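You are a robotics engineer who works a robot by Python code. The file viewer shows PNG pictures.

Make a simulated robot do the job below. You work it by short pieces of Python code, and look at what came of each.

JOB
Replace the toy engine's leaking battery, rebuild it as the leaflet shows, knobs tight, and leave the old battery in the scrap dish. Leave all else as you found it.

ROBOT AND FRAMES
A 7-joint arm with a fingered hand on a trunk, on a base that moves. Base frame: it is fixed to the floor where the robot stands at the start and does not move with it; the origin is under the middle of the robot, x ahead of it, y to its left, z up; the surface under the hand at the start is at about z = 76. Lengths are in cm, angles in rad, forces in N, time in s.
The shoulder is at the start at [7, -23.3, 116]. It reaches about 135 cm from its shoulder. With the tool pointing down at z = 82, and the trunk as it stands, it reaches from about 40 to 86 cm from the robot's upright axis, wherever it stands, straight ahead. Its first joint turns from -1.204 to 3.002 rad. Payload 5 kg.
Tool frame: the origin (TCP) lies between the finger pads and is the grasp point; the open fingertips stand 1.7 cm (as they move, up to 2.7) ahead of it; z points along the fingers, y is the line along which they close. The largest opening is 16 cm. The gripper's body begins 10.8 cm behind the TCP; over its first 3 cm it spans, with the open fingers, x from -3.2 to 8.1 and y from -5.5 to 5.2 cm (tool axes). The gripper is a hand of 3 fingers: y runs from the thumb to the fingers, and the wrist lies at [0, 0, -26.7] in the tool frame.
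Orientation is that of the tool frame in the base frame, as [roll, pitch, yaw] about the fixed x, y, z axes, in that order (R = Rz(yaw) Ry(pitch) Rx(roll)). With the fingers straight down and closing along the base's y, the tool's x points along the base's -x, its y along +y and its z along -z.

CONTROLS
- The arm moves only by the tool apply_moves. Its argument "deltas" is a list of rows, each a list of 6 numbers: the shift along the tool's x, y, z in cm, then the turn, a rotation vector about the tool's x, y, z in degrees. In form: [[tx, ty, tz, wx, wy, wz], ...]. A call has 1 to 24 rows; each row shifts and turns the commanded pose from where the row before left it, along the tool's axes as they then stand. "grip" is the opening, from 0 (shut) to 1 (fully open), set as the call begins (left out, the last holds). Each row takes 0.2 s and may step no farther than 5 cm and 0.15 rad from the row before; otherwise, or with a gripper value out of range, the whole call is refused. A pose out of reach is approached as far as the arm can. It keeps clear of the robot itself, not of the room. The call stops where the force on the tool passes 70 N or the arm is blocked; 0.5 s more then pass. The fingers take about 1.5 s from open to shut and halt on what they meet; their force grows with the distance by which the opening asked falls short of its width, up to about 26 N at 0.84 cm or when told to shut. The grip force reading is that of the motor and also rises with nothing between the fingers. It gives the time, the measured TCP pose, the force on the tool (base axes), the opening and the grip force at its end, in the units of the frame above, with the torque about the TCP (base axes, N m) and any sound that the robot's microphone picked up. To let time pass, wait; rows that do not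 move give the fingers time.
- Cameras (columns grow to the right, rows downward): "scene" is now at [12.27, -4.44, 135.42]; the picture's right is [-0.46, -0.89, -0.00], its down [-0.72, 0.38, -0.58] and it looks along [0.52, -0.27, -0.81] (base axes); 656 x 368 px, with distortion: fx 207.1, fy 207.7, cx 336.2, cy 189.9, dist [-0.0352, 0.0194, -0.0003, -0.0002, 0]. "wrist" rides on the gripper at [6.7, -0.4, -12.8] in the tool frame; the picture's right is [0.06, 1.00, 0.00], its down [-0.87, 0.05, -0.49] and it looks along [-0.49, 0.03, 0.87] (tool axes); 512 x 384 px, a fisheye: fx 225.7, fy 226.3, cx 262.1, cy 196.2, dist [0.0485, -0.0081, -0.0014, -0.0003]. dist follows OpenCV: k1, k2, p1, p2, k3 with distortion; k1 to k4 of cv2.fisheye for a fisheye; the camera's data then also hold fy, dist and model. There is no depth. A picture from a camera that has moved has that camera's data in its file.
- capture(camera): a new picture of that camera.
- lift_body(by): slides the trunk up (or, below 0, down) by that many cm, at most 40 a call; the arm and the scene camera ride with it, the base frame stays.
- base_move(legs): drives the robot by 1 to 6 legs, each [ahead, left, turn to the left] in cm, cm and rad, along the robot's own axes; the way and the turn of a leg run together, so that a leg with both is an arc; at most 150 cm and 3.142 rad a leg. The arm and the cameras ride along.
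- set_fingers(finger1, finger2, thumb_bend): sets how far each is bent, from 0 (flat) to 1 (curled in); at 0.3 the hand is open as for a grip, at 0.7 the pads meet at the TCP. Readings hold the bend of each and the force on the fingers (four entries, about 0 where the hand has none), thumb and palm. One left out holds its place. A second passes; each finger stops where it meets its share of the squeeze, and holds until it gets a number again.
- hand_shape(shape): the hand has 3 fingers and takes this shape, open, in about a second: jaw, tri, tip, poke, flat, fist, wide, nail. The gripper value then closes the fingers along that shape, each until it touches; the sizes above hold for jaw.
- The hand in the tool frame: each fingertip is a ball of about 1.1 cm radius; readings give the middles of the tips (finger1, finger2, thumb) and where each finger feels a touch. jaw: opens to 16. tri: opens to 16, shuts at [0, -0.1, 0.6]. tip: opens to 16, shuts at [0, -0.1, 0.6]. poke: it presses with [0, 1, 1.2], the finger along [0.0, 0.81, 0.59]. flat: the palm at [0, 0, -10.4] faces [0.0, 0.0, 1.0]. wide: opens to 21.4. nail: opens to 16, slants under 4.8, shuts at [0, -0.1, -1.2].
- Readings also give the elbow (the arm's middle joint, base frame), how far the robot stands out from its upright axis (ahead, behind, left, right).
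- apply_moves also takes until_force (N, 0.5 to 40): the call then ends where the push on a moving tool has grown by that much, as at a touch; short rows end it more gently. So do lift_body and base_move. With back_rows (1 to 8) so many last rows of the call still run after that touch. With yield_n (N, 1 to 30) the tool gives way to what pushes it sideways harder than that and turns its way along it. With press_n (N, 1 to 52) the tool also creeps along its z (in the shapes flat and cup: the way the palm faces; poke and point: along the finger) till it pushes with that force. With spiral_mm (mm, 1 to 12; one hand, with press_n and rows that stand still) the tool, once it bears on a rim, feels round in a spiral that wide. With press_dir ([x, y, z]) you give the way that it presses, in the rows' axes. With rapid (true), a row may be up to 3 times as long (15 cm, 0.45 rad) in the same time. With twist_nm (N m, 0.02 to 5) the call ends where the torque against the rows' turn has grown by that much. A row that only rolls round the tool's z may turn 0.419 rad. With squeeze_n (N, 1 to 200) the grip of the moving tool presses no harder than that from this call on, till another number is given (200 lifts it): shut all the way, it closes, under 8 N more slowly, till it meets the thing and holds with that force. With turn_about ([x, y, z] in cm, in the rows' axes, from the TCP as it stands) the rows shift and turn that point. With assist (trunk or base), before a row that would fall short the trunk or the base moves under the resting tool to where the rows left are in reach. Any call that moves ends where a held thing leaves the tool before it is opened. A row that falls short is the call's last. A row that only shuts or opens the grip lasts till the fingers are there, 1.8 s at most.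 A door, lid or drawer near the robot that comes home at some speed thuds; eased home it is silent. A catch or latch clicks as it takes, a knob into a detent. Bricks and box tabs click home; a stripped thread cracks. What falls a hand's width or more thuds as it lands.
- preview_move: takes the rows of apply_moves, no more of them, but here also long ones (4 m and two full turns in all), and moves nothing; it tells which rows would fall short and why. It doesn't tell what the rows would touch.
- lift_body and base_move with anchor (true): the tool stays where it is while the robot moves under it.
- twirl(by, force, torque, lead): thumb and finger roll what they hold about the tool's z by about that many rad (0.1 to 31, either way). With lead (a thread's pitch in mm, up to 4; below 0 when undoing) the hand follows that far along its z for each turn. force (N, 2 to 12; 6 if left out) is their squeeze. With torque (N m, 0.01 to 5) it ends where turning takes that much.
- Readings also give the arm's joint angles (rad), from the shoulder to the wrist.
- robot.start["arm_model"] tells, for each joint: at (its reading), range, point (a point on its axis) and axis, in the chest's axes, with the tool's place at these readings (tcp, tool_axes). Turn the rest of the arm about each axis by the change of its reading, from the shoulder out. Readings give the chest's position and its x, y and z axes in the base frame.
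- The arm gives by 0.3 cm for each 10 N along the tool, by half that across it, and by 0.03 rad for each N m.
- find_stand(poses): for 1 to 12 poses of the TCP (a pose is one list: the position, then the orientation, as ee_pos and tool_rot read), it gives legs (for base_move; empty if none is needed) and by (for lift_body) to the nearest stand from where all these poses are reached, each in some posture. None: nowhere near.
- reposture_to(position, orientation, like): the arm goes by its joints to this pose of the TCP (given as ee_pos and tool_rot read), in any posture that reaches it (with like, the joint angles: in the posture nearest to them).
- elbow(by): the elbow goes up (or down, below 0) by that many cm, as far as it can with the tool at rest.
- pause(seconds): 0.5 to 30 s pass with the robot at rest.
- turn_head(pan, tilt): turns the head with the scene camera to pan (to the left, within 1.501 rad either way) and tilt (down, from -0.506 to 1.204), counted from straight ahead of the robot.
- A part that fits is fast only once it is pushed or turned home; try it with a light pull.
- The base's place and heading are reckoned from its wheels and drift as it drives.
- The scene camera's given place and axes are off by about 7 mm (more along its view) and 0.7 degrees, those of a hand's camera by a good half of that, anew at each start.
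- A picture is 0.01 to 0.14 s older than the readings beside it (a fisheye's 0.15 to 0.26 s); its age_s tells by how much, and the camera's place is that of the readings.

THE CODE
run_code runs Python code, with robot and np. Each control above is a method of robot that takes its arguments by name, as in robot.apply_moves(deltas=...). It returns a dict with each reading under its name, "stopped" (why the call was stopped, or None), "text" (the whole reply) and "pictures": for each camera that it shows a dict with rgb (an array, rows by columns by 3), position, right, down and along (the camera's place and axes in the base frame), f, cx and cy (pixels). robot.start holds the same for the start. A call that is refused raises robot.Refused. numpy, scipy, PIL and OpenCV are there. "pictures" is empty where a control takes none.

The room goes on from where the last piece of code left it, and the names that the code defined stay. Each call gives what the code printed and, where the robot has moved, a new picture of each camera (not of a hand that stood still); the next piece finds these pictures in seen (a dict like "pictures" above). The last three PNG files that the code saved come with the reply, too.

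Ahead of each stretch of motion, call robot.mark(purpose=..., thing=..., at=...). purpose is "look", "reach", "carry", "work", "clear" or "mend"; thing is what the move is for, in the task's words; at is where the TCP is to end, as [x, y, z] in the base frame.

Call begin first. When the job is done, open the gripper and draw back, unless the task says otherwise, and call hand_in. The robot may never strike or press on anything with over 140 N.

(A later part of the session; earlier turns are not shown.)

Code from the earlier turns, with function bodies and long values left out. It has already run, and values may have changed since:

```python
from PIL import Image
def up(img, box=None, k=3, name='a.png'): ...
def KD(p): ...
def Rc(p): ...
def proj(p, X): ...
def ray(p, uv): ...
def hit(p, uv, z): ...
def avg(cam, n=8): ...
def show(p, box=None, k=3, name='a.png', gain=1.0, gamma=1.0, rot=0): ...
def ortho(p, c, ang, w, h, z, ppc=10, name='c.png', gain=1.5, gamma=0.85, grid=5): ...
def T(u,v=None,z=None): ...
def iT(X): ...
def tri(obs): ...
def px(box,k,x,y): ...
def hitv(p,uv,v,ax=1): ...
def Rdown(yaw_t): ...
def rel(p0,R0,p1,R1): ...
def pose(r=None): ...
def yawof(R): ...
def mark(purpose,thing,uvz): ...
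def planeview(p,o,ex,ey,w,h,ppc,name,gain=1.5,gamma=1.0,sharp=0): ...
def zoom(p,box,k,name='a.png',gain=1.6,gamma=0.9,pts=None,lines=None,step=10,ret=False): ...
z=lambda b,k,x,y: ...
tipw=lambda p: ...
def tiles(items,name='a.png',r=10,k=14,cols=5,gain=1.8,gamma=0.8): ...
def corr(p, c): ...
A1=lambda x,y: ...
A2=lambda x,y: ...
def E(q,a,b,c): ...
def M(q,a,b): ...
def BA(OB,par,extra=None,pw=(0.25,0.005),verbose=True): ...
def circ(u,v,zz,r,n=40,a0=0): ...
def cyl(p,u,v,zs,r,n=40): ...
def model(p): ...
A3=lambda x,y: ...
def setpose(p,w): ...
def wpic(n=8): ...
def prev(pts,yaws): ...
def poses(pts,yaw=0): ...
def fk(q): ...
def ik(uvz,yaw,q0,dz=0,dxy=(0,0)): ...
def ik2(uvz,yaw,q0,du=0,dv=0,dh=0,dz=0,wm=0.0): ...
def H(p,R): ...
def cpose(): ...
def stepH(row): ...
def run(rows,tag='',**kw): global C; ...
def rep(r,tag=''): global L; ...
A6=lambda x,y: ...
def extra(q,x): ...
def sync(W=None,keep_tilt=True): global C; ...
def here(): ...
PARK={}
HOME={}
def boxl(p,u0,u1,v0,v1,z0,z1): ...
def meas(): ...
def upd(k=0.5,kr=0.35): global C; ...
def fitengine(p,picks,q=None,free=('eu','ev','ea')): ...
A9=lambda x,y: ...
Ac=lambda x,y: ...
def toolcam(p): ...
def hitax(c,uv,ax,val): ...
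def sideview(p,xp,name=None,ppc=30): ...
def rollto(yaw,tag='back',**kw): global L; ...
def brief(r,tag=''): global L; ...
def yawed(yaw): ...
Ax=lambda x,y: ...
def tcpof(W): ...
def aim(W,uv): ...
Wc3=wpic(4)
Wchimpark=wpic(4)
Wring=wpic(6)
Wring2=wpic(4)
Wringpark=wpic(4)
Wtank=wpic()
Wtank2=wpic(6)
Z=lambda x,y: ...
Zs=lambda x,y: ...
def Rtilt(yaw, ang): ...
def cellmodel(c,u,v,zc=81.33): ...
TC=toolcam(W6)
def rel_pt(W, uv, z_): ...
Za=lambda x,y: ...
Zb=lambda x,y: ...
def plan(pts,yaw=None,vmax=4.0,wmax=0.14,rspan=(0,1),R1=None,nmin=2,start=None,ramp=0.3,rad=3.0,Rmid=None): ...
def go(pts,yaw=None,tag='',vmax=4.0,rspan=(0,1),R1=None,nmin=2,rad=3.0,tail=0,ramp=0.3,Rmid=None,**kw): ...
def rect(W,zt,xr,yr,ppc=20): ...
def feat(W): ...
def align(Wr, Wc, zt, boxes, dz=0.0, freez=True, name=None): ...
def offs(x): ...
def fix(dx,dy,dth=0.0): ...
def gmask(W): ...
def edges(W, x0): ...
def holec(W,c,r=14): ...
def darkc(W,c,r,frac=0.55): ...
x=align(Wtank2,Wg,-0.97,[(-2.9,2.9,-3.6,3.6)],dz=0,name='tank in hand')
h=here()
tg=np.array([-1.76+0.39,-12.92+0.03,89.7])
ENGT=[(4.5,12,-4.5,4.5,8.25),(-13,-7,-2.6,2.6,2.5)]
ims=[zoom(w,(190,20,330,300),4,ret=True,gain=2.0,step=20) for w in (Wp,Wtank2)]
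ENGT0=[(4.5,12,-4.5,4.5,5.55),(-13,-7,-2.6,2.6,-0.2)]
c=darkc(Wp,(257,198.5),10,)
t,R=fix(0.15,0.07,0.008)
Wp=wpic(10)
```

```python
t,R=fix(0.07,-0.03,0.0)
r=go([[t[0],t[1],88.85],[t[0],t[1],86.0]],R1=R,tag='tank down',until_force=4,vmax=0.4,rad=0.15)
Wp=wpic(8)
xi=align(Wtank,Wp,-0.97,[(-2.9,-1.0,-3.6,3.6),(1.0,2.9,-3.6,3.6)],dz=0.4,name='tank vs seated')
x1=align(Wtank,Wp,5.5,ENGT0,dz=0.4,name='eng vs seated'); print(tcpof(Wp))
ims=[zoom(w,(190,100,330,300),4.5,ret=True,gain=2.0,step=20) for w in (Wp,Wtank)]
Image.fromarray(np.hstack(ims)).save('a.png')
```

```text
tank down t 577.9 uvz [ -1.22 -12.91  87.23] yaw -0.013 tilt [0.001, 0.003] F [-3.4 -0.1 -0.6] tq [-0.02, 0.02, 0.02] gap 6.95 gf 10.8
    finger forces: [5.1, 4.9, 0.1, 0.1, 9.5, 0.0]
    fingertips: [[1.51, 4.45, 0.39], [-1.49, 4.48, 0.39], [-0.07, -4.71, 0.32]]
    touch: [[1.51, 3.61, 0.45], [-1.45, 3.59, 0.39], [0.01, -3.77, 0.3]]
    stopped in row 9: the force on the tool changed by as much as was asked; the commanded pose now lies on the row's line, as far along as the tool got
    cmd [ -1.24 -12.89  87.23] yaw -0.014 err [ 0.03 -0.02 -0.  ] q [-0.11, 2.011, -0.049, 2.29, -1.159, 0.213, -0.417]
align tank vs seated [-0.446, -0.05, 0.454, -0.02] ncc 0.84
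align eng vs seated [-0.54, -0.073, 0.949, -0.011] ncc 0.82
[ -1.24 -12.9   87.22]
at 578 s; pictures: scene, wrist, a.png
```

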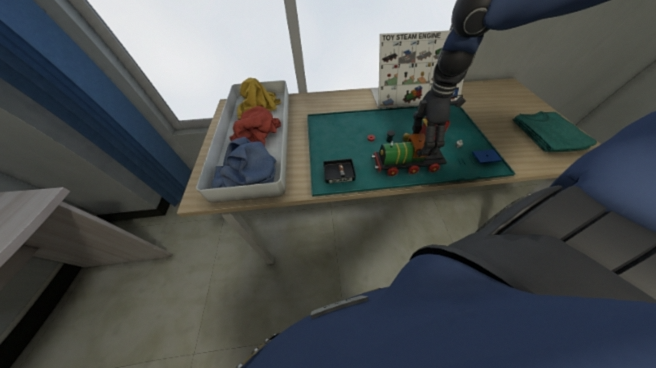

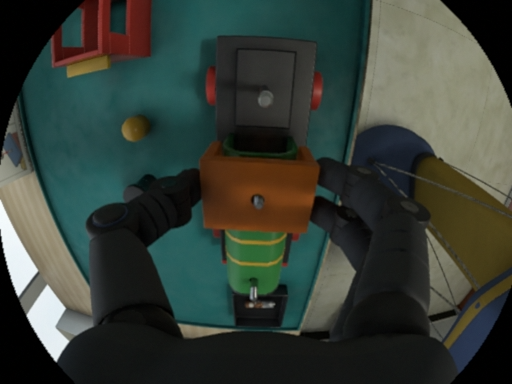

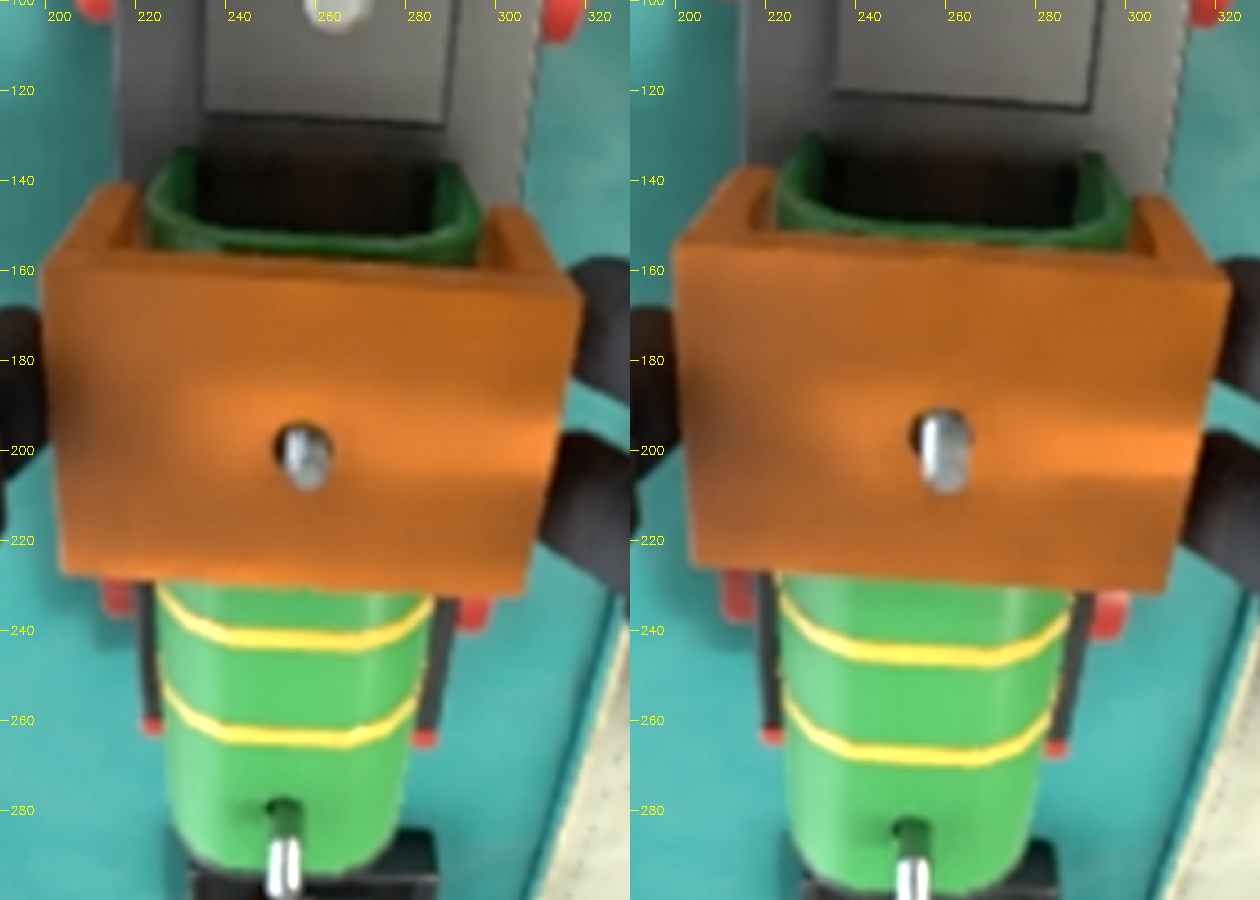

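```python
def tF(r):
    f=np.array(r.get('mean force',r['force']) if 'force' in r else r['mean force']); return iT(f)-iT(np.zeros(3))
print(list(r.keys())); print(iT([-3.4,-0.1,-0.6])-iT([0,0,0]))
t,R=fix(-0.13,0.02,0.0)
r=go([[t[0],t[1],87.15],[t[0],t[1],86.1]],R1=R,tag='tank down',until_force=4,vmax=0.2,rad=0.05)
Wp=wpic(8)
xi=align(Wtank,Wp,-0.97,[(-2.9,-1.0,-3.6,3.6),(1.0,2.9,-3.6,3.6)],dz=0.4,name='tank vs seated')
x1=align(Wtank,Wp,5.5,ENGT0,dz=0.4,name='eng vs seated'); print(tcpof(Wp))
ims=[zoom(w,(190,100,330,300),4.5,ret=True,gain=2.0,step=20) for w in (Wp,Wtank)]
Image.fromarray(np.hstack(ims)).save('a.png')
```

```text
['stopped', 'text', 't', 'ee_pos', 'tool_rot', 'ft_force', 'wrist_torque', 'finger_gap', 'grip_force', 'shape', 'bend', 'finger forces', 'fingertips', 'touch', 'joint angles', 'elbow', "joints allow a turn about the tool's z of", 'trunk travel left (down, up)', 'robot x, y, heading', 'stands out', 'chest position', 'chest axes', 'head pan, tilt', 'stopped in row 9', 'pictures']
[ 1.3  -3.14 -0.6 ]
tank down t 579.2 uvz [ -1.29 -12.89  87.16] yaw -0.014 tilt [0.001, 0.003] F [ 0.5  0.4 -1.3] tq [0.0, 0.0, 0.02] gap 6.95 gf 9.4
    finger forces: [4.7, 4.9, 0.1, 0.0, 9.7, 0.0]
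    fingertips: [[1.51, 4.45, 0.39], [-1.49, 4.48, 0.39], [-0.07, -4.71, 0.32]]
    touch: [[1.59, 3.59, 0.44], [-1.49, 3.66, 0.4], [0.02, -3.83, 0.35]]
    stopped in row 4: the force on the tool changed by as much as was asked; the commanded pose now lies on the row's line, as far along as the tool got
    cmd [ -1.31 -12.9   87.18] yaw -0.014 err [ 0.02  0.01 -0.02] q [-0.113, 2.012, -0.044, 2.292, -1.159, 0.211, -0.414]
align tank vs seated [-0.372, -0.076, 0.359, -0.016] ncc 0.83
align eng vs seated [-0.486, -0.104, 0.918, -0.012] ncc 0.82
[ -1.27 -12.87  87.16]
at 579 s; pictures: scene, wrist, a.png
```

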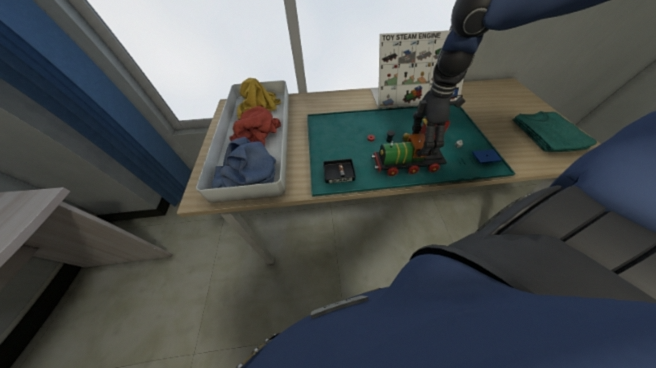

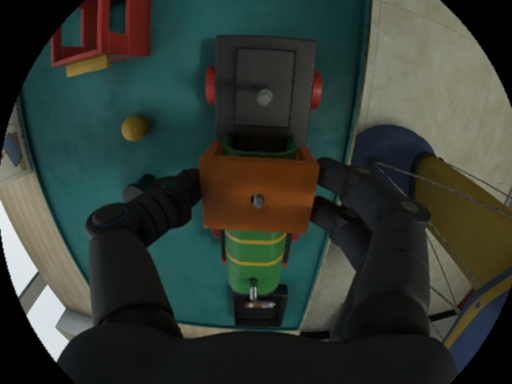

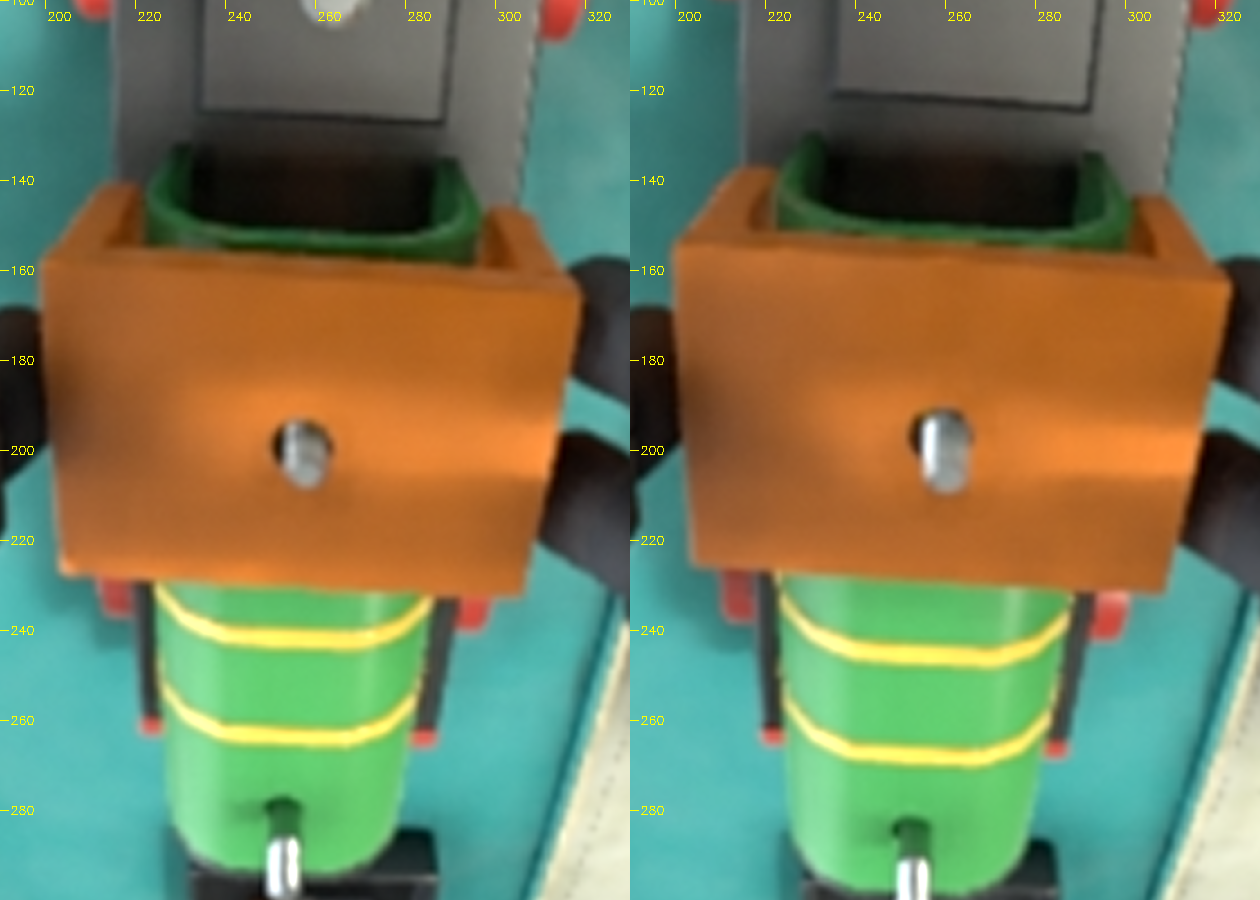

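```python
t,R=fix(0.0,0.12,0.0)
r=go([[t[0],t[1],87.22],[t[0],t[1],86.1]],R1=R,tag='tank down',until_force=5,vmax=0.2,rad=0.03)
Wp=wpic(8)
xi=align(Wtank,Wp,-0.97,[(-2.9,-1.0,-3.6,3.6),(1.0,2.9,-3.6,3.6)],dz=0.4,name='tank vs seated')
x1=align(Wtank,Wp,5.5,ENGT0,dz=0.4,name='eng vs seated'); print(tcpof(Wp))
ims=[zoom(w,(190,100,330,300),4.5,ret=True,gain=2.0,step=20) for w in (Wp,Wtank)]
Image.fromarray(np.hstack(ims)).save('a.png')
```

```text
tank down t 581.6 uvz [ -1.38 -13.08  86.4 ] yaw -0.014 tilt [0.001, 0.003] F [-0.1 -0.3  1.4] tq [-0.01, 0.05, 0.01] gap 6.94 gf 10.0
    finger forces: [5.0, 4.8, 0.1, 0.1, 10.1, 0.0]
    fingertips: [[1.45, 4.4, 0.37], [-1.46, 4.44, 0.39], [-0.07, -4.71, 0.32]]
    touch: [[1.53, 3.56, 0.42], [-1.5, 3.61, 0.41], [-0.06, -3.81, 0.35]]
    stopped in row 9: the force on the tool changed by as much as was asked; the commanded pose now lies on the row's line, as far along as the tool got
    cmd [ -1.31 -13.02  86.4 ] yaw -0.014 err [-0.06 -0.06 -0.  ] q [-0.126, 2.005, -0.045, 2.293, -1.154, 0.197, -0.412]
align tank vs seated [-0.336, -0.104, 0.262, -0.012] ncc 0.91
align eng vs seated [-0.325, -0.216, 0.192, -0.012] ncc 0.83
[ -1.34 -13.03  86.4 ]
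at 582 s; pictures: scene, wrist, a.png
```

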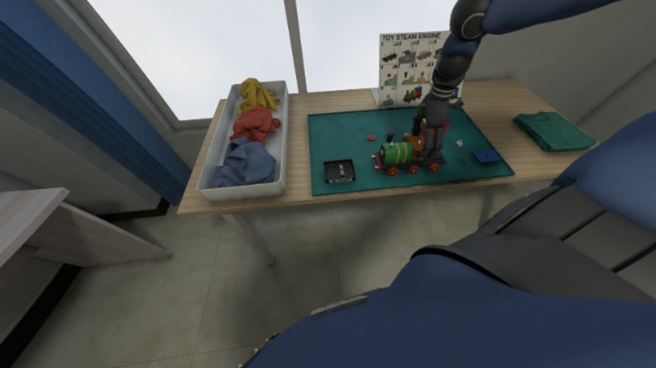

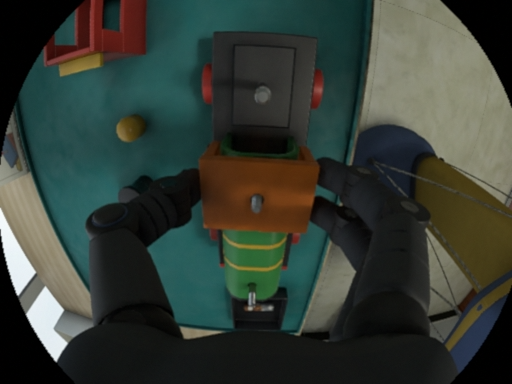

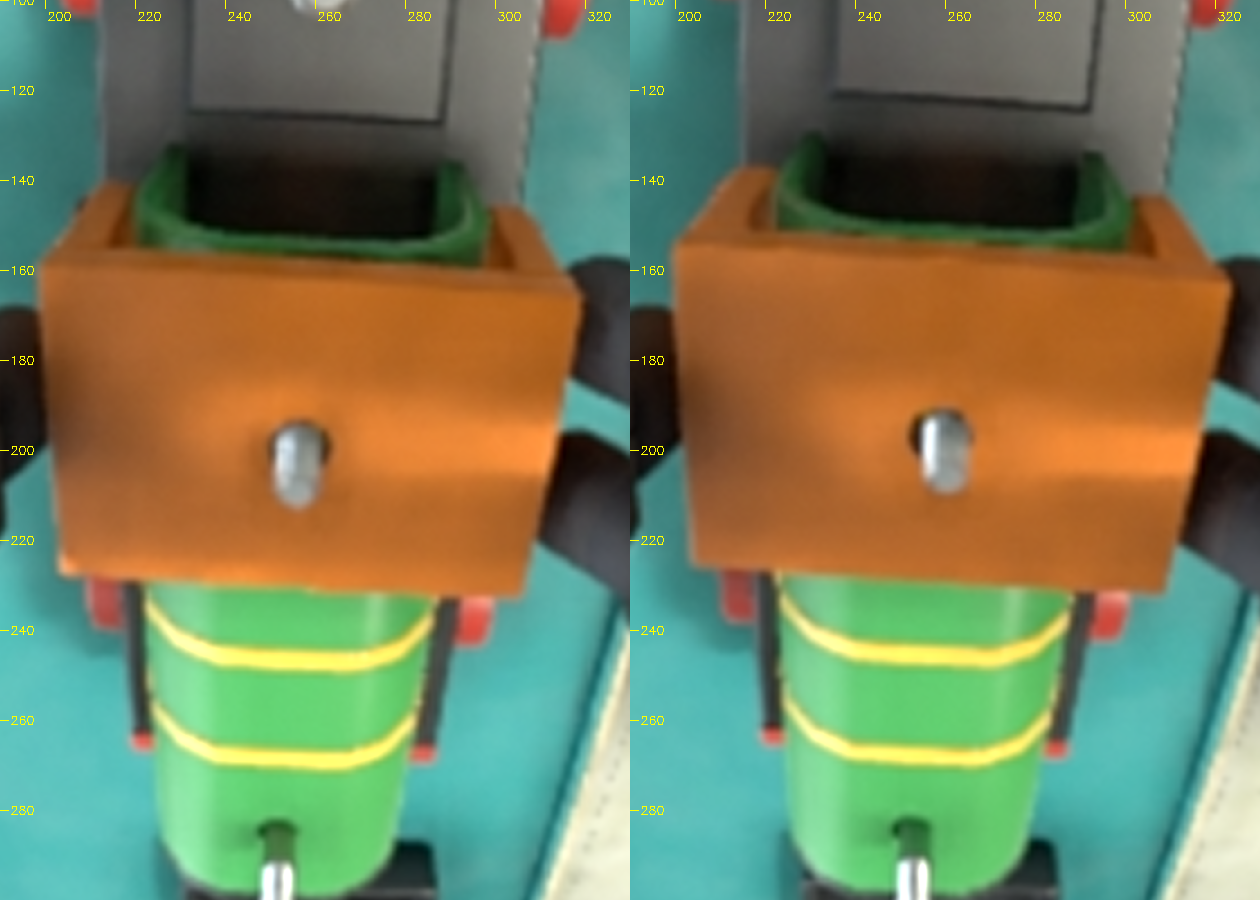

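```python
h=here()
mark('clear','orange tank',[h[0],h[1],91.5])
run([[0]*6]*2,'open',grip=0.53)
Wtankdone=wpic(6)
go([[h[0],h[1],92.3],[h[0]-1.5,h[1]+2.5,92.6]],tag='up',rad=2.0,ramp=0.25)
pr=iT(PARK['ring'][:3,3])
mark('reach','red ring',pr)
go([[pr[0],pr[1],89],[pr[0],pr[1],80.0]],R1=PARK['ring'][:3,:3],tag='to ring',grip=0.25,rad=4.0,rspan=(0.0,0.8))
Wp=wpic(8); print(tcpof(Wp),tcpof(Wringpark))
ims=[zoom(w,(190,120,330,260),4,ret=True,gain=2.0,step=20) for w in (Wp,Wringpark,Wring2)]
Image.fromarray(np.hstack(ims)).save('a.png')
```

```text
open t 582.9 uvz [ -1.36 -13.08  86.36] yaw -0.014 tilt [0.001, 0.003] F [ 0.7  0.2 -0.4] tq [0.0, 0.02, 0.02] gap 8.49 gf 0.0
    mean force: [0.06, 0.11, 0.41]
    finger forces: [0.0, 0.0, 0.0, 0.0, 0.0, 0.1]
    fingertips: [[1.48, 5.15, 0.68], [-1.5, 5.28, 0.6], [-0.04, -5.4, 0.54]]
    cmd [ -1.31 -13.02  86.4 ] yaw -0.014 err [-0.05 -0.06 -0.04] q [-0.126, 2.004, -0.045, 2.293, -1.154, 0.195, -0.412]
up t 584.0 uvz [ -2.89 -10.65  92.31] yaw -0.013 tilt [0.001, -0.002] F [ 1.  -0.8  0.3] tq [0.0, 0.02, -0.02] gap 8.48 gf 0.1
    finger forces: [0.0, 0.0, 0.1, 0.1, 0.0, 0.0]
    fingertips: [[1.59, 5.33, 0.59], [-1.5, 5.28, 0.6], [-0.04, -5.4, 0.54]]
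    cmd [ -2.81 -10.52  92.6 ] yaw -0.014 err [-0.08 -0.12 -0.29] q [-0.133, 2.084, 0.049, 2.248, -1.169, 0.323, -0.405]
to ring t 586.2 uvz [-13.94   2.7   79.87] yaw -0.003 tilt [-0.004, 0.003] F [0.3 0.4 0.4] tq [0.01, -0.04, -0.02] gap 3.94 gf 0.1
    finger forces: [0.1, 0.1, 0.1, 0.0, 0.1, 0.0]
    fingertips: [[1.58, 3.1, -1.16], [-1.52, 3.0, -1.11], [0.03, -3.18, -1.28]]
    cmd [-14.     2.98  80.  ] yaw -0.001 err [ 0.06 -0.28 -0.13] q [-0.752, 2.295, 0.33, 1.97, -0.866, 0.258, -0.312]
[-13.94   2.72  79.87] [-14.03   2.98  76.52]
at 586 s; pictures: scene, wrist, a.png
```

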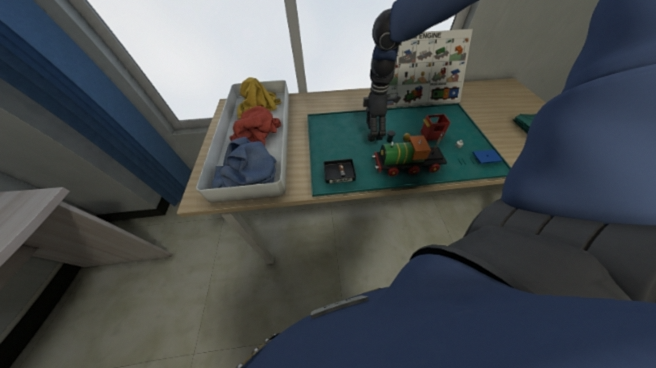

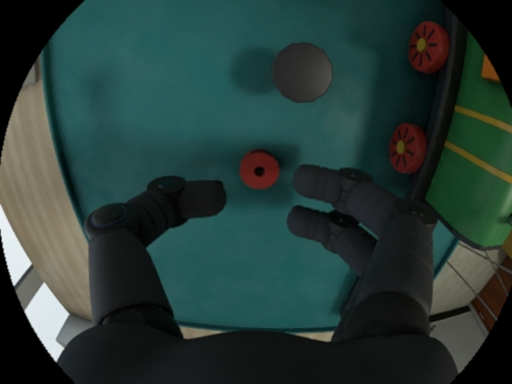

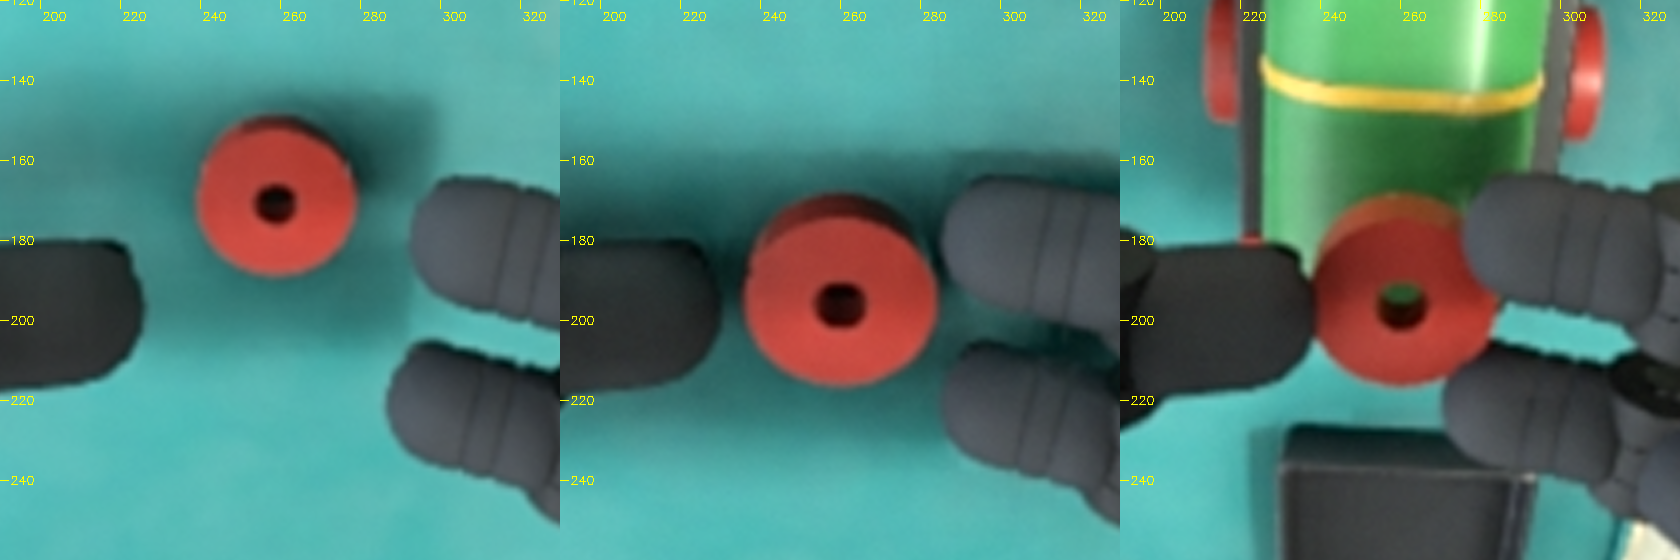

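```python
c=darkc(Wp,(259,171),8); print(c)
RB=[(-1.7,1.7,-1.5,1.5)]
x=align(Wringpark,Wp,-1.07,RB,dz=3.4,name='ring')
xa=hitax(TC,c,2,2.3); xr=hitax(TC,darkc(Wringpark,(260,196),10),2,-1.07); print(xa,xr)
upd(0.8,0.3)
t=offs([x[0]*0.5+(xa[0]-xr[0])*0.5,x[1]*0.5+(xa[1]-xr[1])*0.5+0.03,0]); print(t)
r=go([[t[0],t[1],77.5],[t[0],t[1],76.45]],tag='down',until_force=3,vmax=0.8,rad=0.5)
Wp=wpic(6); x=align(Wringpark,Wp,-1.07,RB,dz=0,name='ring')
```

```text
[258.78 170.74]
align ring [0.128, -0.149, 3.572, 0.059] ncc 0.93
[ 0.4  -0.12  2.3 ] [ 0.18  0.03 -1.07]
[-13.78   2.87  79.9 ]
down t 588.2 uvz [-13.8    3.04  76.71] yaw -0.003 tilt [-0.004, 0.003] F [0.9 0.4 0.1] tq [0.02, -0.02, 0.03] gap 3.94 gf 0.2
    finger forces: [0.0, 0.0, 0.1, 0.1, 0.0, 0.1]
    fingertips: [[1.58, 3.1, -1.16], [-1.52, 3.0, -1.11], [0.03, -3.18, -1.28]]
    cmd [-13.78   2.87  76.45] yaw -0.002 err [-0.03  0.17  0.26] q [-0.813, 2.297, 0.33, 1.951, -0.829, 0.225, -0.316]
align ring [-0.127, 0.116, 0.18, 0.01] ncc 0.97
at 588 s; pictures: scene, wrist
```

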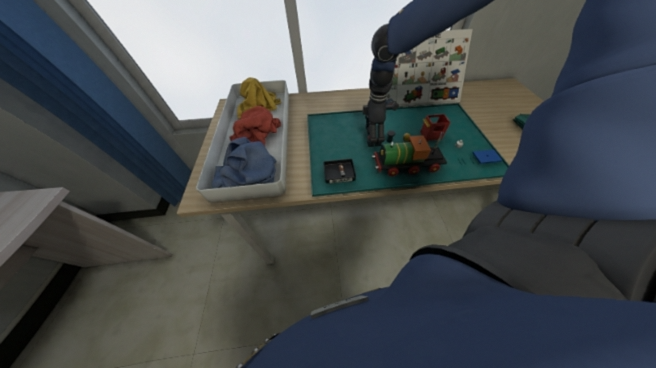

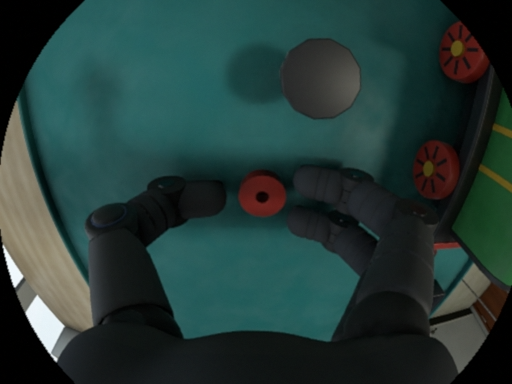

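```python
t=offs([-0.05,0.03,0]); 
r=go([[t[0],t[1],76.15]],tag='down',until_force=3,vmax=0.15)
r=run([[0]*6],'grip',grip=0,squeeze_n=6)
Wg=wpic(6); x=align(Wring2,Wg,-1.07,[(-1.6,1.6,-1.0,0.8)],dz=0,name='ring in hand')
ims=[zoom(w,(210,150,310,240),6,ret=True,gain=2.0,step=20) for w in (Wg,Wring2)]
Image.fromarray(np.hstack(ims)).save('a.png')
```

```text
down t 589.4 uvz [-13.75   3.1   76.47] yaw -0.003 tilt [-0.004, 0.003] F [0.4 0.9 0. ] tq [0.03, -0.02, -0.01] gap 4.01 gf 0.1
    finger forces: [0.8, 0.1, 0.0, 0.1, 0.0, 0.0]
    fingertips: [[1.51, 3.0, -1.14], [-1.52, 3.08, -1.21], [0.03, -3.18, -1.28]]
    touch: [[1.97, 2.44, -0.1], -, -]
    stopped in row 3: the force on the tool changed by as much as was asked; the commanded pose now lies on the row's line, as far along as the tool got
    cmd [-13.78   2.87  76.45] yaw -0.002 err [0.02 0.23 0.02] q [-0.815, 2.297, 0.33, 1.951, -0.829, 0.223, -0.314]
grip t 591.0 uvz [-13.8    3.03  76.35] yaw -0.003 tilt [-0.004, 0.003] F [-0.4 -0.5  1. ] tq [0.05, 0.01, -0.04] gap 2.04 gf 4.4
    mean force: [0.05, 0.17, 1.17]
    finger forces: [2.5, 2.3, 0.0, 0.0, 3.4, 0.0]
    fingertips: [[1.5, 2.06, -1.17], [-1.47, 1.92, -1.19], [0.04, -2.34, -1.39]]
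    touch: [[1.21, 1.4, -0.77], [-1.11, 1.59, -0.74], [0.01, -1.43, -1.15]]
    cmd [-13.78   2.87  76.45] yaw -0.002 err [-0.02  0.16 -0.1 ] q [-0.817, 2.299, 0.332, 1.951, -0.827, 0.223, -0.314]
align ring in hand [-0.022, 0.012, -0.033, -0.075] ncc 0.72
at 591 s; pictures: scene, wrist, a.png
```

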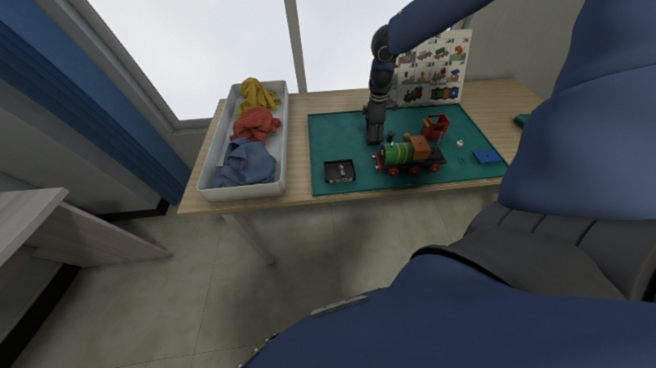

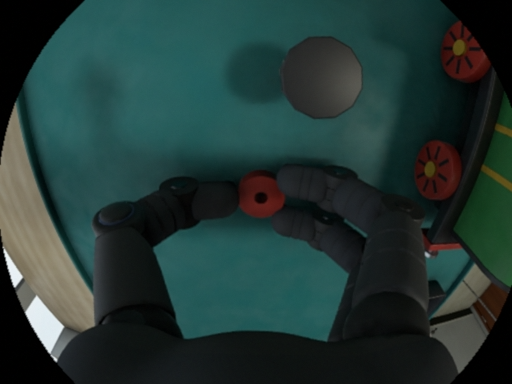

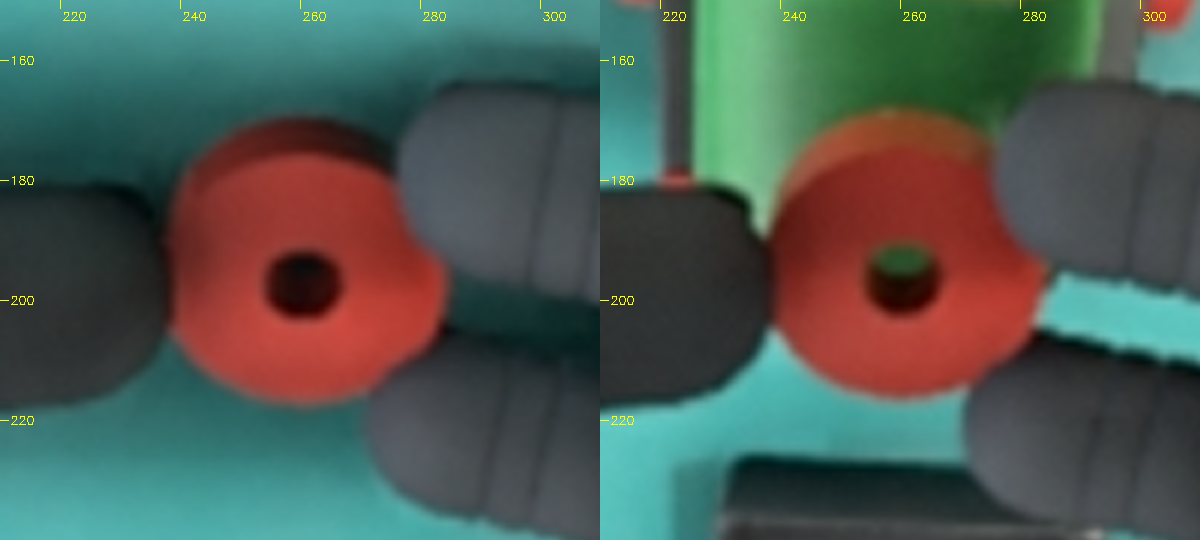

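```python
h=here()
tg=np.array([-11.47,-12.97,89.0])
mark('carry','red ring onto the front rod',[tg[0],tg[1],86.25])
go([[h[0],h[1],90.5],[tg[0],tg[1],92.0],tg],yaw=0.0,tag='ring over',rad=[5,2.0],vmax=3.2)
Wp=wpic(10)
xi=align(Wring2,Wp,-1.07,[(-1.6,1.6,-1.0,0.8)],dz=0,name='ring in hand')
ENGR=[(3.0,7.0,-2.6,2.6,2.5),(5.5,14,-4.8,-3.0,8.3),(5.5,14,3.0,4.8,8.3)]
xe=align(Wring2,Wp,2.5,ENGR,dz=0,name='eng'); print(tcpof(Wp),tcpof(Wring2))
ims=[zoom(w,(190,20,330,280),4,ret=True,gain=2.0,step=20) for w in (Wp,Wring2,Wring)]
Image.fromarray(np.hstack(ims)).save('a.png')
```

```text
ring over t 594.2 uvz [-11.42 -12.96  89.06] yaw -0.004 tilt [-0.002, -0.002] F [ 0.2  0.2 -0.1] tq [0.04, 0.02, 0.03] gap 2.0 gf 6.1
    finger forces: [2.6, 2.2, 0.0, 0.0, 4.2, 0.0]
    fingertips: [[1.5, 2.06, -1.17], [-1.47, 1.92, -1.19], [-0.03, -2.3, -1.3]]
    touch: [[1.03, 1.19, -0.73], [-0.9, 1.25, -0.92], [-0.08, -1.41, -1.1]]
    cmd [-11.47 -12.97  89.  ] yaw 0.000 err [0.05 0.01 0.06] q [-0.367, 2.171, 0.229, 2.335, -1.038, 0.26, -0.188]
align ring in hand [-0.079, -0.0, 0.077, -0.001] ncc 0.99
align eng [-0.039, -0.076, 0.147, 0.007] ncc 0.98
[-11.4  -12.95  89.08] [-11.42 -13.08  89.02]
at 594 s; pictures: scene, wrist, a.png
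```

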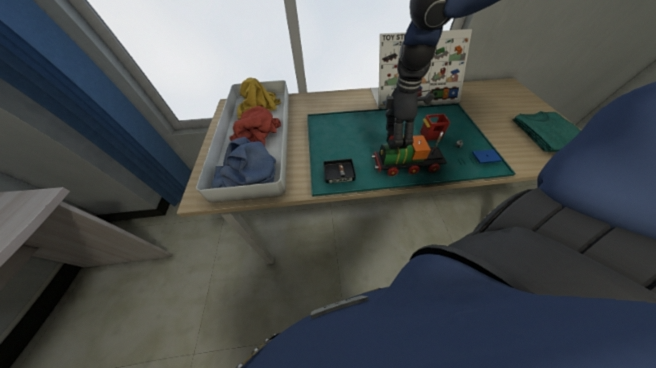

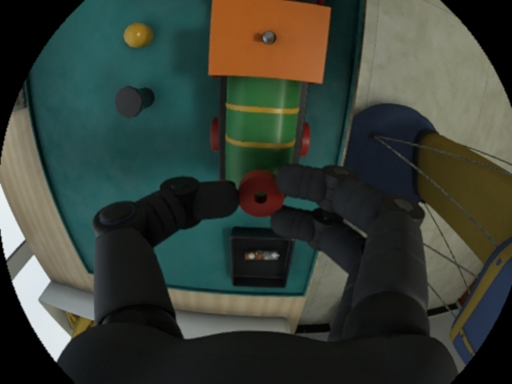

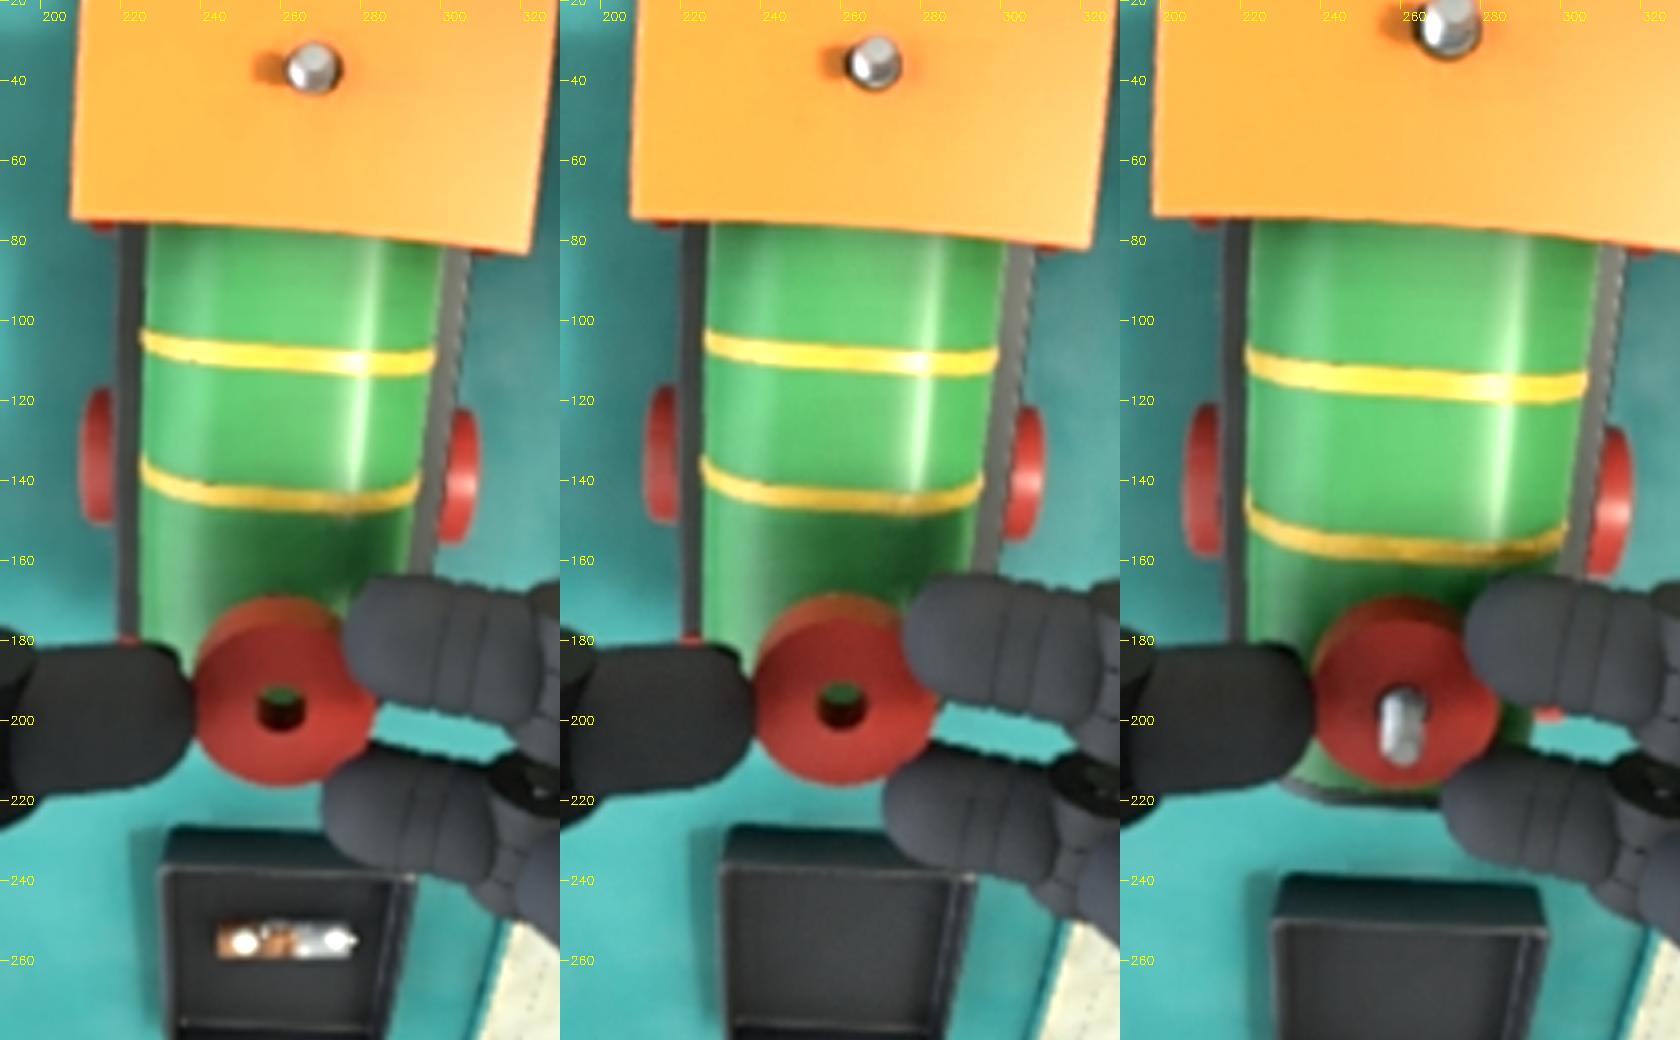

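```python
ENGR0=[(3.0,7.0,-2.6,2.6,-0.2),(5.5,12,-4.8,-3.2,5.6),(5.5,12,3.2,4.8,5.6)]
x1=align(Wring,Wp,0,ENGR0,dz=2.8,name='eng vs seated'); x2=align(Wring,Wring2,0,ENGR0,dz=2.7,name='ref2 vs seated')
x3=align(Wring,Wp,-1.07,[(0.6,1.6,-1.0,0.6),(-1.6,-1.2,-1.0,0.3)],dz=0,name='ring vs seated')
dx=np.clip(0.5*(xe[0]-xi[0])+0.5*(x1[0]+0.06),-0.12,0.12); dy=np.clip(0.5*(xe[1]-xi[1])+0.5*(x1[1]),-0.12,0.12); print(dx,dy)
t,R=fix(dx,dy,0.0)
r=go([[t[0],t[1],88.6],[t[0],t[1],85.9]],R1=R,tag='ring down',until_force=3,vmax=0.3,rad=0.15)
Wp=wpic(8)
x1=align(Wring,Wp,0,ENGR0,dz=0,name='eng vs seated')
ims=[zoom(w,(200,140,320,250),6,ret=True,gain=2.0,step=20) for w in (Wp,Wring)]
Image.fromarray(np.hstack(ims)).save('a.png')
```

```text
align eng vs seated [-0.087, -0.196, 2.844, 0.008] ncc 0.91
align ref2 vs seated [-0.043, -0.11, 2.652, 0.001] ncc 0.93
align ring vs seated [-0.344, 0.318, 1.379, -0.179] ncc 0.42
0.006263718168886184 -0.12
ring down t 597.2 uvz [-11.54 -12.62  86.36] yaw -0.004 tilt [-0.004, -0.002] F [-0.5 -1.9  0.3] tq [0.0, 0.02, -0.01] gap 2.01 gf 5.8
    finger forces: [3.1, 2.7, 0.0, 0.1, 3.3, 0.1]
    fingertips: [[1.5, 2.06, -1.17], [-1.47, 1.92, -1.19], [-0.03, -2.3, -1.3]]
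    touch: [[0.93, 1.3, -0.78], [-0.85, 1.31, -0.89], [0.02, -1.3, -1.11]]
    stopped in row 13: the force on the tool changed by as much as was asked; the commanded pose now lies on the row's line, as far along as the tool got
    cmd [-11.46 -12.85  86.36] yaw 0.000 err [-0.08  0.23 -0.  ] q [-0.428, 2.168, 0.229, 2.328, -1.009, 0.211, -0.187]
align eng vs seated [0.105, 0.099, 0.101, 0.008] ncc 0.97
at 597 s; pictures: scene, wrist, a.png
```

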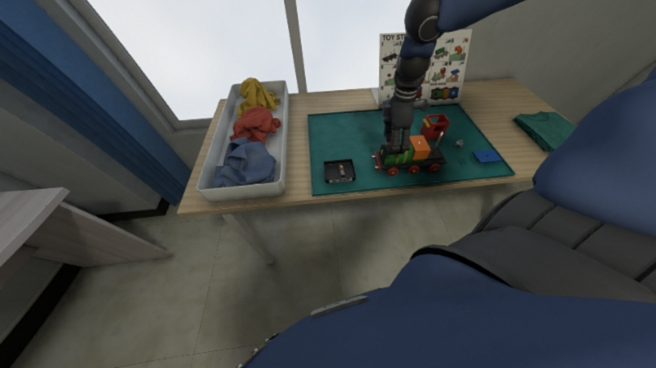

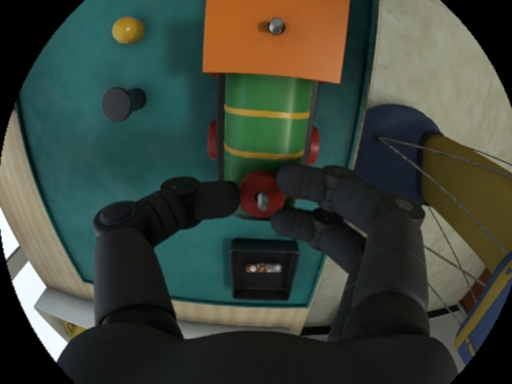

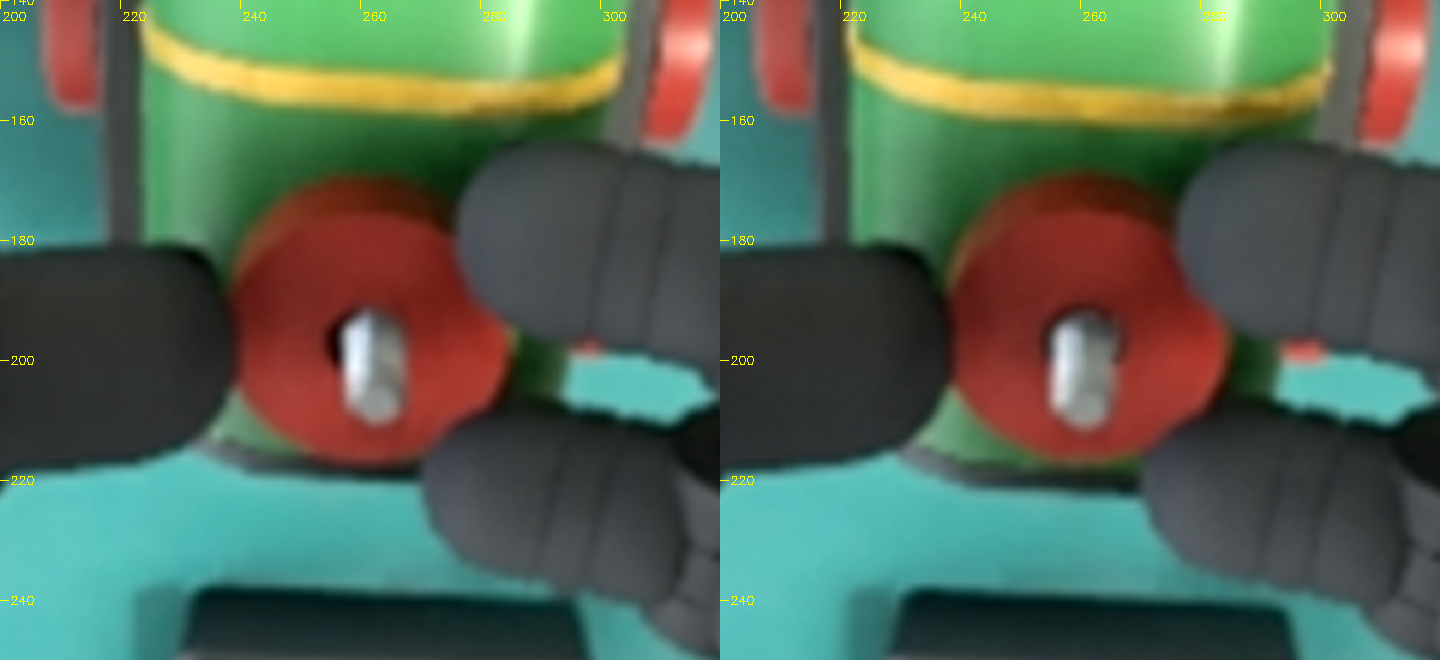

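```python
h=here()
mark('clear','red ring',[h[0],h[1],91.5])
run([[0]*6]*1,'open',grip=0.21)
Wringdone=wpic(6)
pc=iT(PARK['chimney'][:3,3]) if 'chimney' in PARK else None; print(PARK.keys(),HOME.keys(),pc)
go([[h[0],h[1],92.0],[h[0]+1.5,h[1]+4.0,92.0]],tag='up',rad=2.0,ramp=0.25)
mark('reach','chimney',pc)
L=rep(robot.hand_shape(shape='tip'),'tip')
go([[pc[0],pc[1],90.5],[pc[0],pc[1],84.0]],R1=PARK['chimney'][:3,:3],tag='to chimney',grip=0.3,rad=4.0,rspan=(0.0,0.8),vmax=2.2)
Wp=wpic(8); print(tcpof(Wp),tcpof(Wchimpark))
ims=[zoom(w,(190,120,330,270),4,ret=True,gain=2.4,step=20) for w in (Wp,Wchimpark,Wc3)]
Image.fromarray(np.hstack(ims)).save('a.png')
```

```text
open t 598.5 uvz [-11.55 -12.6   86.38] yaw -0.004 tilt [-0.004, -0.002] F [-0.5  0.8  0.6] tq [0.01, -0.02, 0.03] gap 3.31 gf 0.1
    mean force: [-0.41, 0.18, -0.17]
    finger forces: [0.1, 0.1, 0.0, 0.0, 0.0, 0.0]
    fingertips: [[1.52, 2.67, -1.2], [-1.48, 2.69, -1.2], [0.02, -2.91, -1.29]]
    cmd [-11.46 -12.85  86.36] yaw 0.000 err [-0.09  0.25  0.02] q [-0.428, 2.168, 0.229, 2.327, -1.009, 0.211, -0.187]
dict_keys(['whistle', 'roof', 'cab', 'dome', 'chim', 'ring', 'tank', 'boiler', 'cover']) dict_keys(['whistle_off', 'roof', 'cab', 'dome_off', 'chim_off', 'ring', 'tank', 'boiler', 'cover', 'cell']) None
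up t 599.7 uvz [-9.94 -8.78 92.36] yaw -0.004 tilt [-0.004, -0.002] F [-0.1 -0.8 -0.3] tq [0.0, -0.01, -0.01] gap 3.29 gf 0.1
    finger forces: [0.1, 0.1, 0.0, 0.0, 0.0, 0.0]
    fingertips: [[1.52, 2.67, -1.2], [-1.48, 2.69, -1.2], [0.02, -2.91, -1.29]]
    cmd [-9.96 -8.85 92.  ] yaw 0.000 err [0.03 0.07 0.36] q [-0.335, 2.19, 0.218, 2.234, -1.063, 0.342, -0.278]
Traceback (most recent call last):
  File "code126", line 8, in <module>
    mark('reach','chimney',pc)
    ~~~~^^^^^^^^^^^^^^^^^^^^^^
  File "code5", line 50, in mark
    def mark(purpose,thing,uvz): robot.mark(purpose=purpose,thing=thing,at=[round(float(x),1) for x in T(uvz)])
                                                                                                       ~^^^^^
  File "code4", line 6, in T
    return O+x@RT.T
             ~^~~~~
ValueError: matmul: Input operand 0 does not have enough dimensions (has 0, gufunc core with signature (n?,k),(k,m?)->(n?,m?) requires 1)
at 600 s; pictures: scene, wrist
```

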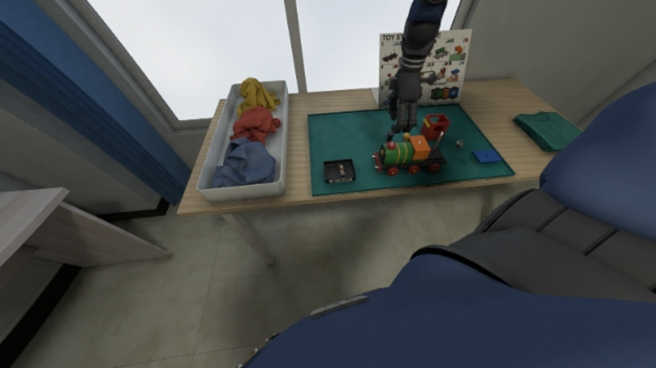

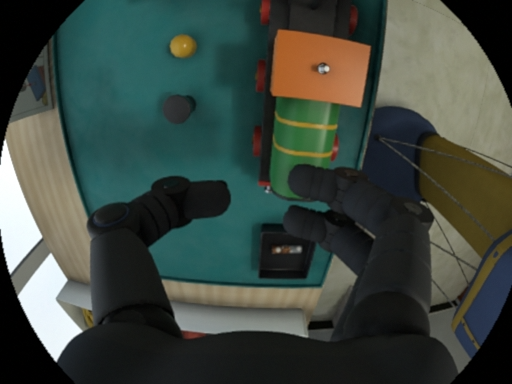

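```python
pc=iT(PARK['chim'][:3,3]); print(pc,yawof(PARK['chim'][:3,:3]),HOME['chim_off'])
mark('reach','chimney',pc)
L=rep(robot.hand_shape(shape='tip'),'tip')
go([[pc[0],pc[1],91.0],[pc[0],pc[1],83.5]],R1=PARK['chim'][:3,:3],tag='to chimney',grip=0.3,rad=4.0,rspan=(0.0,0.8),vmax=1.9)
Wp=wpic(8); print(tcpof(Wp),tcpof(Wchimpark))
ims=[zoom(w,(190,120,330,270),4,ret=True,gain=2.4,step=20) for w in (Wp,Wchimpark,Wc3)]
Image.fromarray(np.hstack(ims)).save('a.png')
```

```text
[-6.45  0.96 78.44] 0.1491840458835246 [[  0.87   0.49  -0.01  49.96]
 [  0.49  -0.87   0.   -26.72]
 [ -0.01  -0.01  -1.    90.36]
 [  0.     0.     0.     1.  ]]
tip t 600.6 uvz [-9.94 -8.79 92.15] yaw -0.004 tilt [-0.004, -0.002] F [ 1.4 -0.6  0.3] tq [0.01, 0.01, 0.01] gap 15.8 gf 0.1
    finger forces: [0.1, 0.0, 0.1, 0.1, 0.0, 0.0]
    fingertips: [[1.53, 8.56, 0.68], [-1.52, 8.59, 0.7], [-0.03, -8.99, 0.48]]
to chimney t 603.6 uvz [-6.49  1.08 83.35] yaw 0.148 tilt [-0.013, 0.01] F [0.2 0.2 0.3] tq [0.02, 0.01, 0.0] gap 4.82 gf 0.1
    finger forces: [0.0, 0.0, 0.0, 0.1, 0.0, 0.0]
    fingertips: [[1.59, 3.36, 0.53], [-1.55, 3.37, 0.53], [0.05, -3.58, 0.54]]
    cmd [-6.45  0.96 83.5 ] yaw 0.149 err [-0.04  0.12 -0.15] q [-0.564, 2.197, 0.195, 2.005, -0.927, 0.279, -0.581]
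[-6.52  1.11 83.35] [-6.42  0.92 78.49]
at 604 s; pictures: scene, wrist, a.png
```

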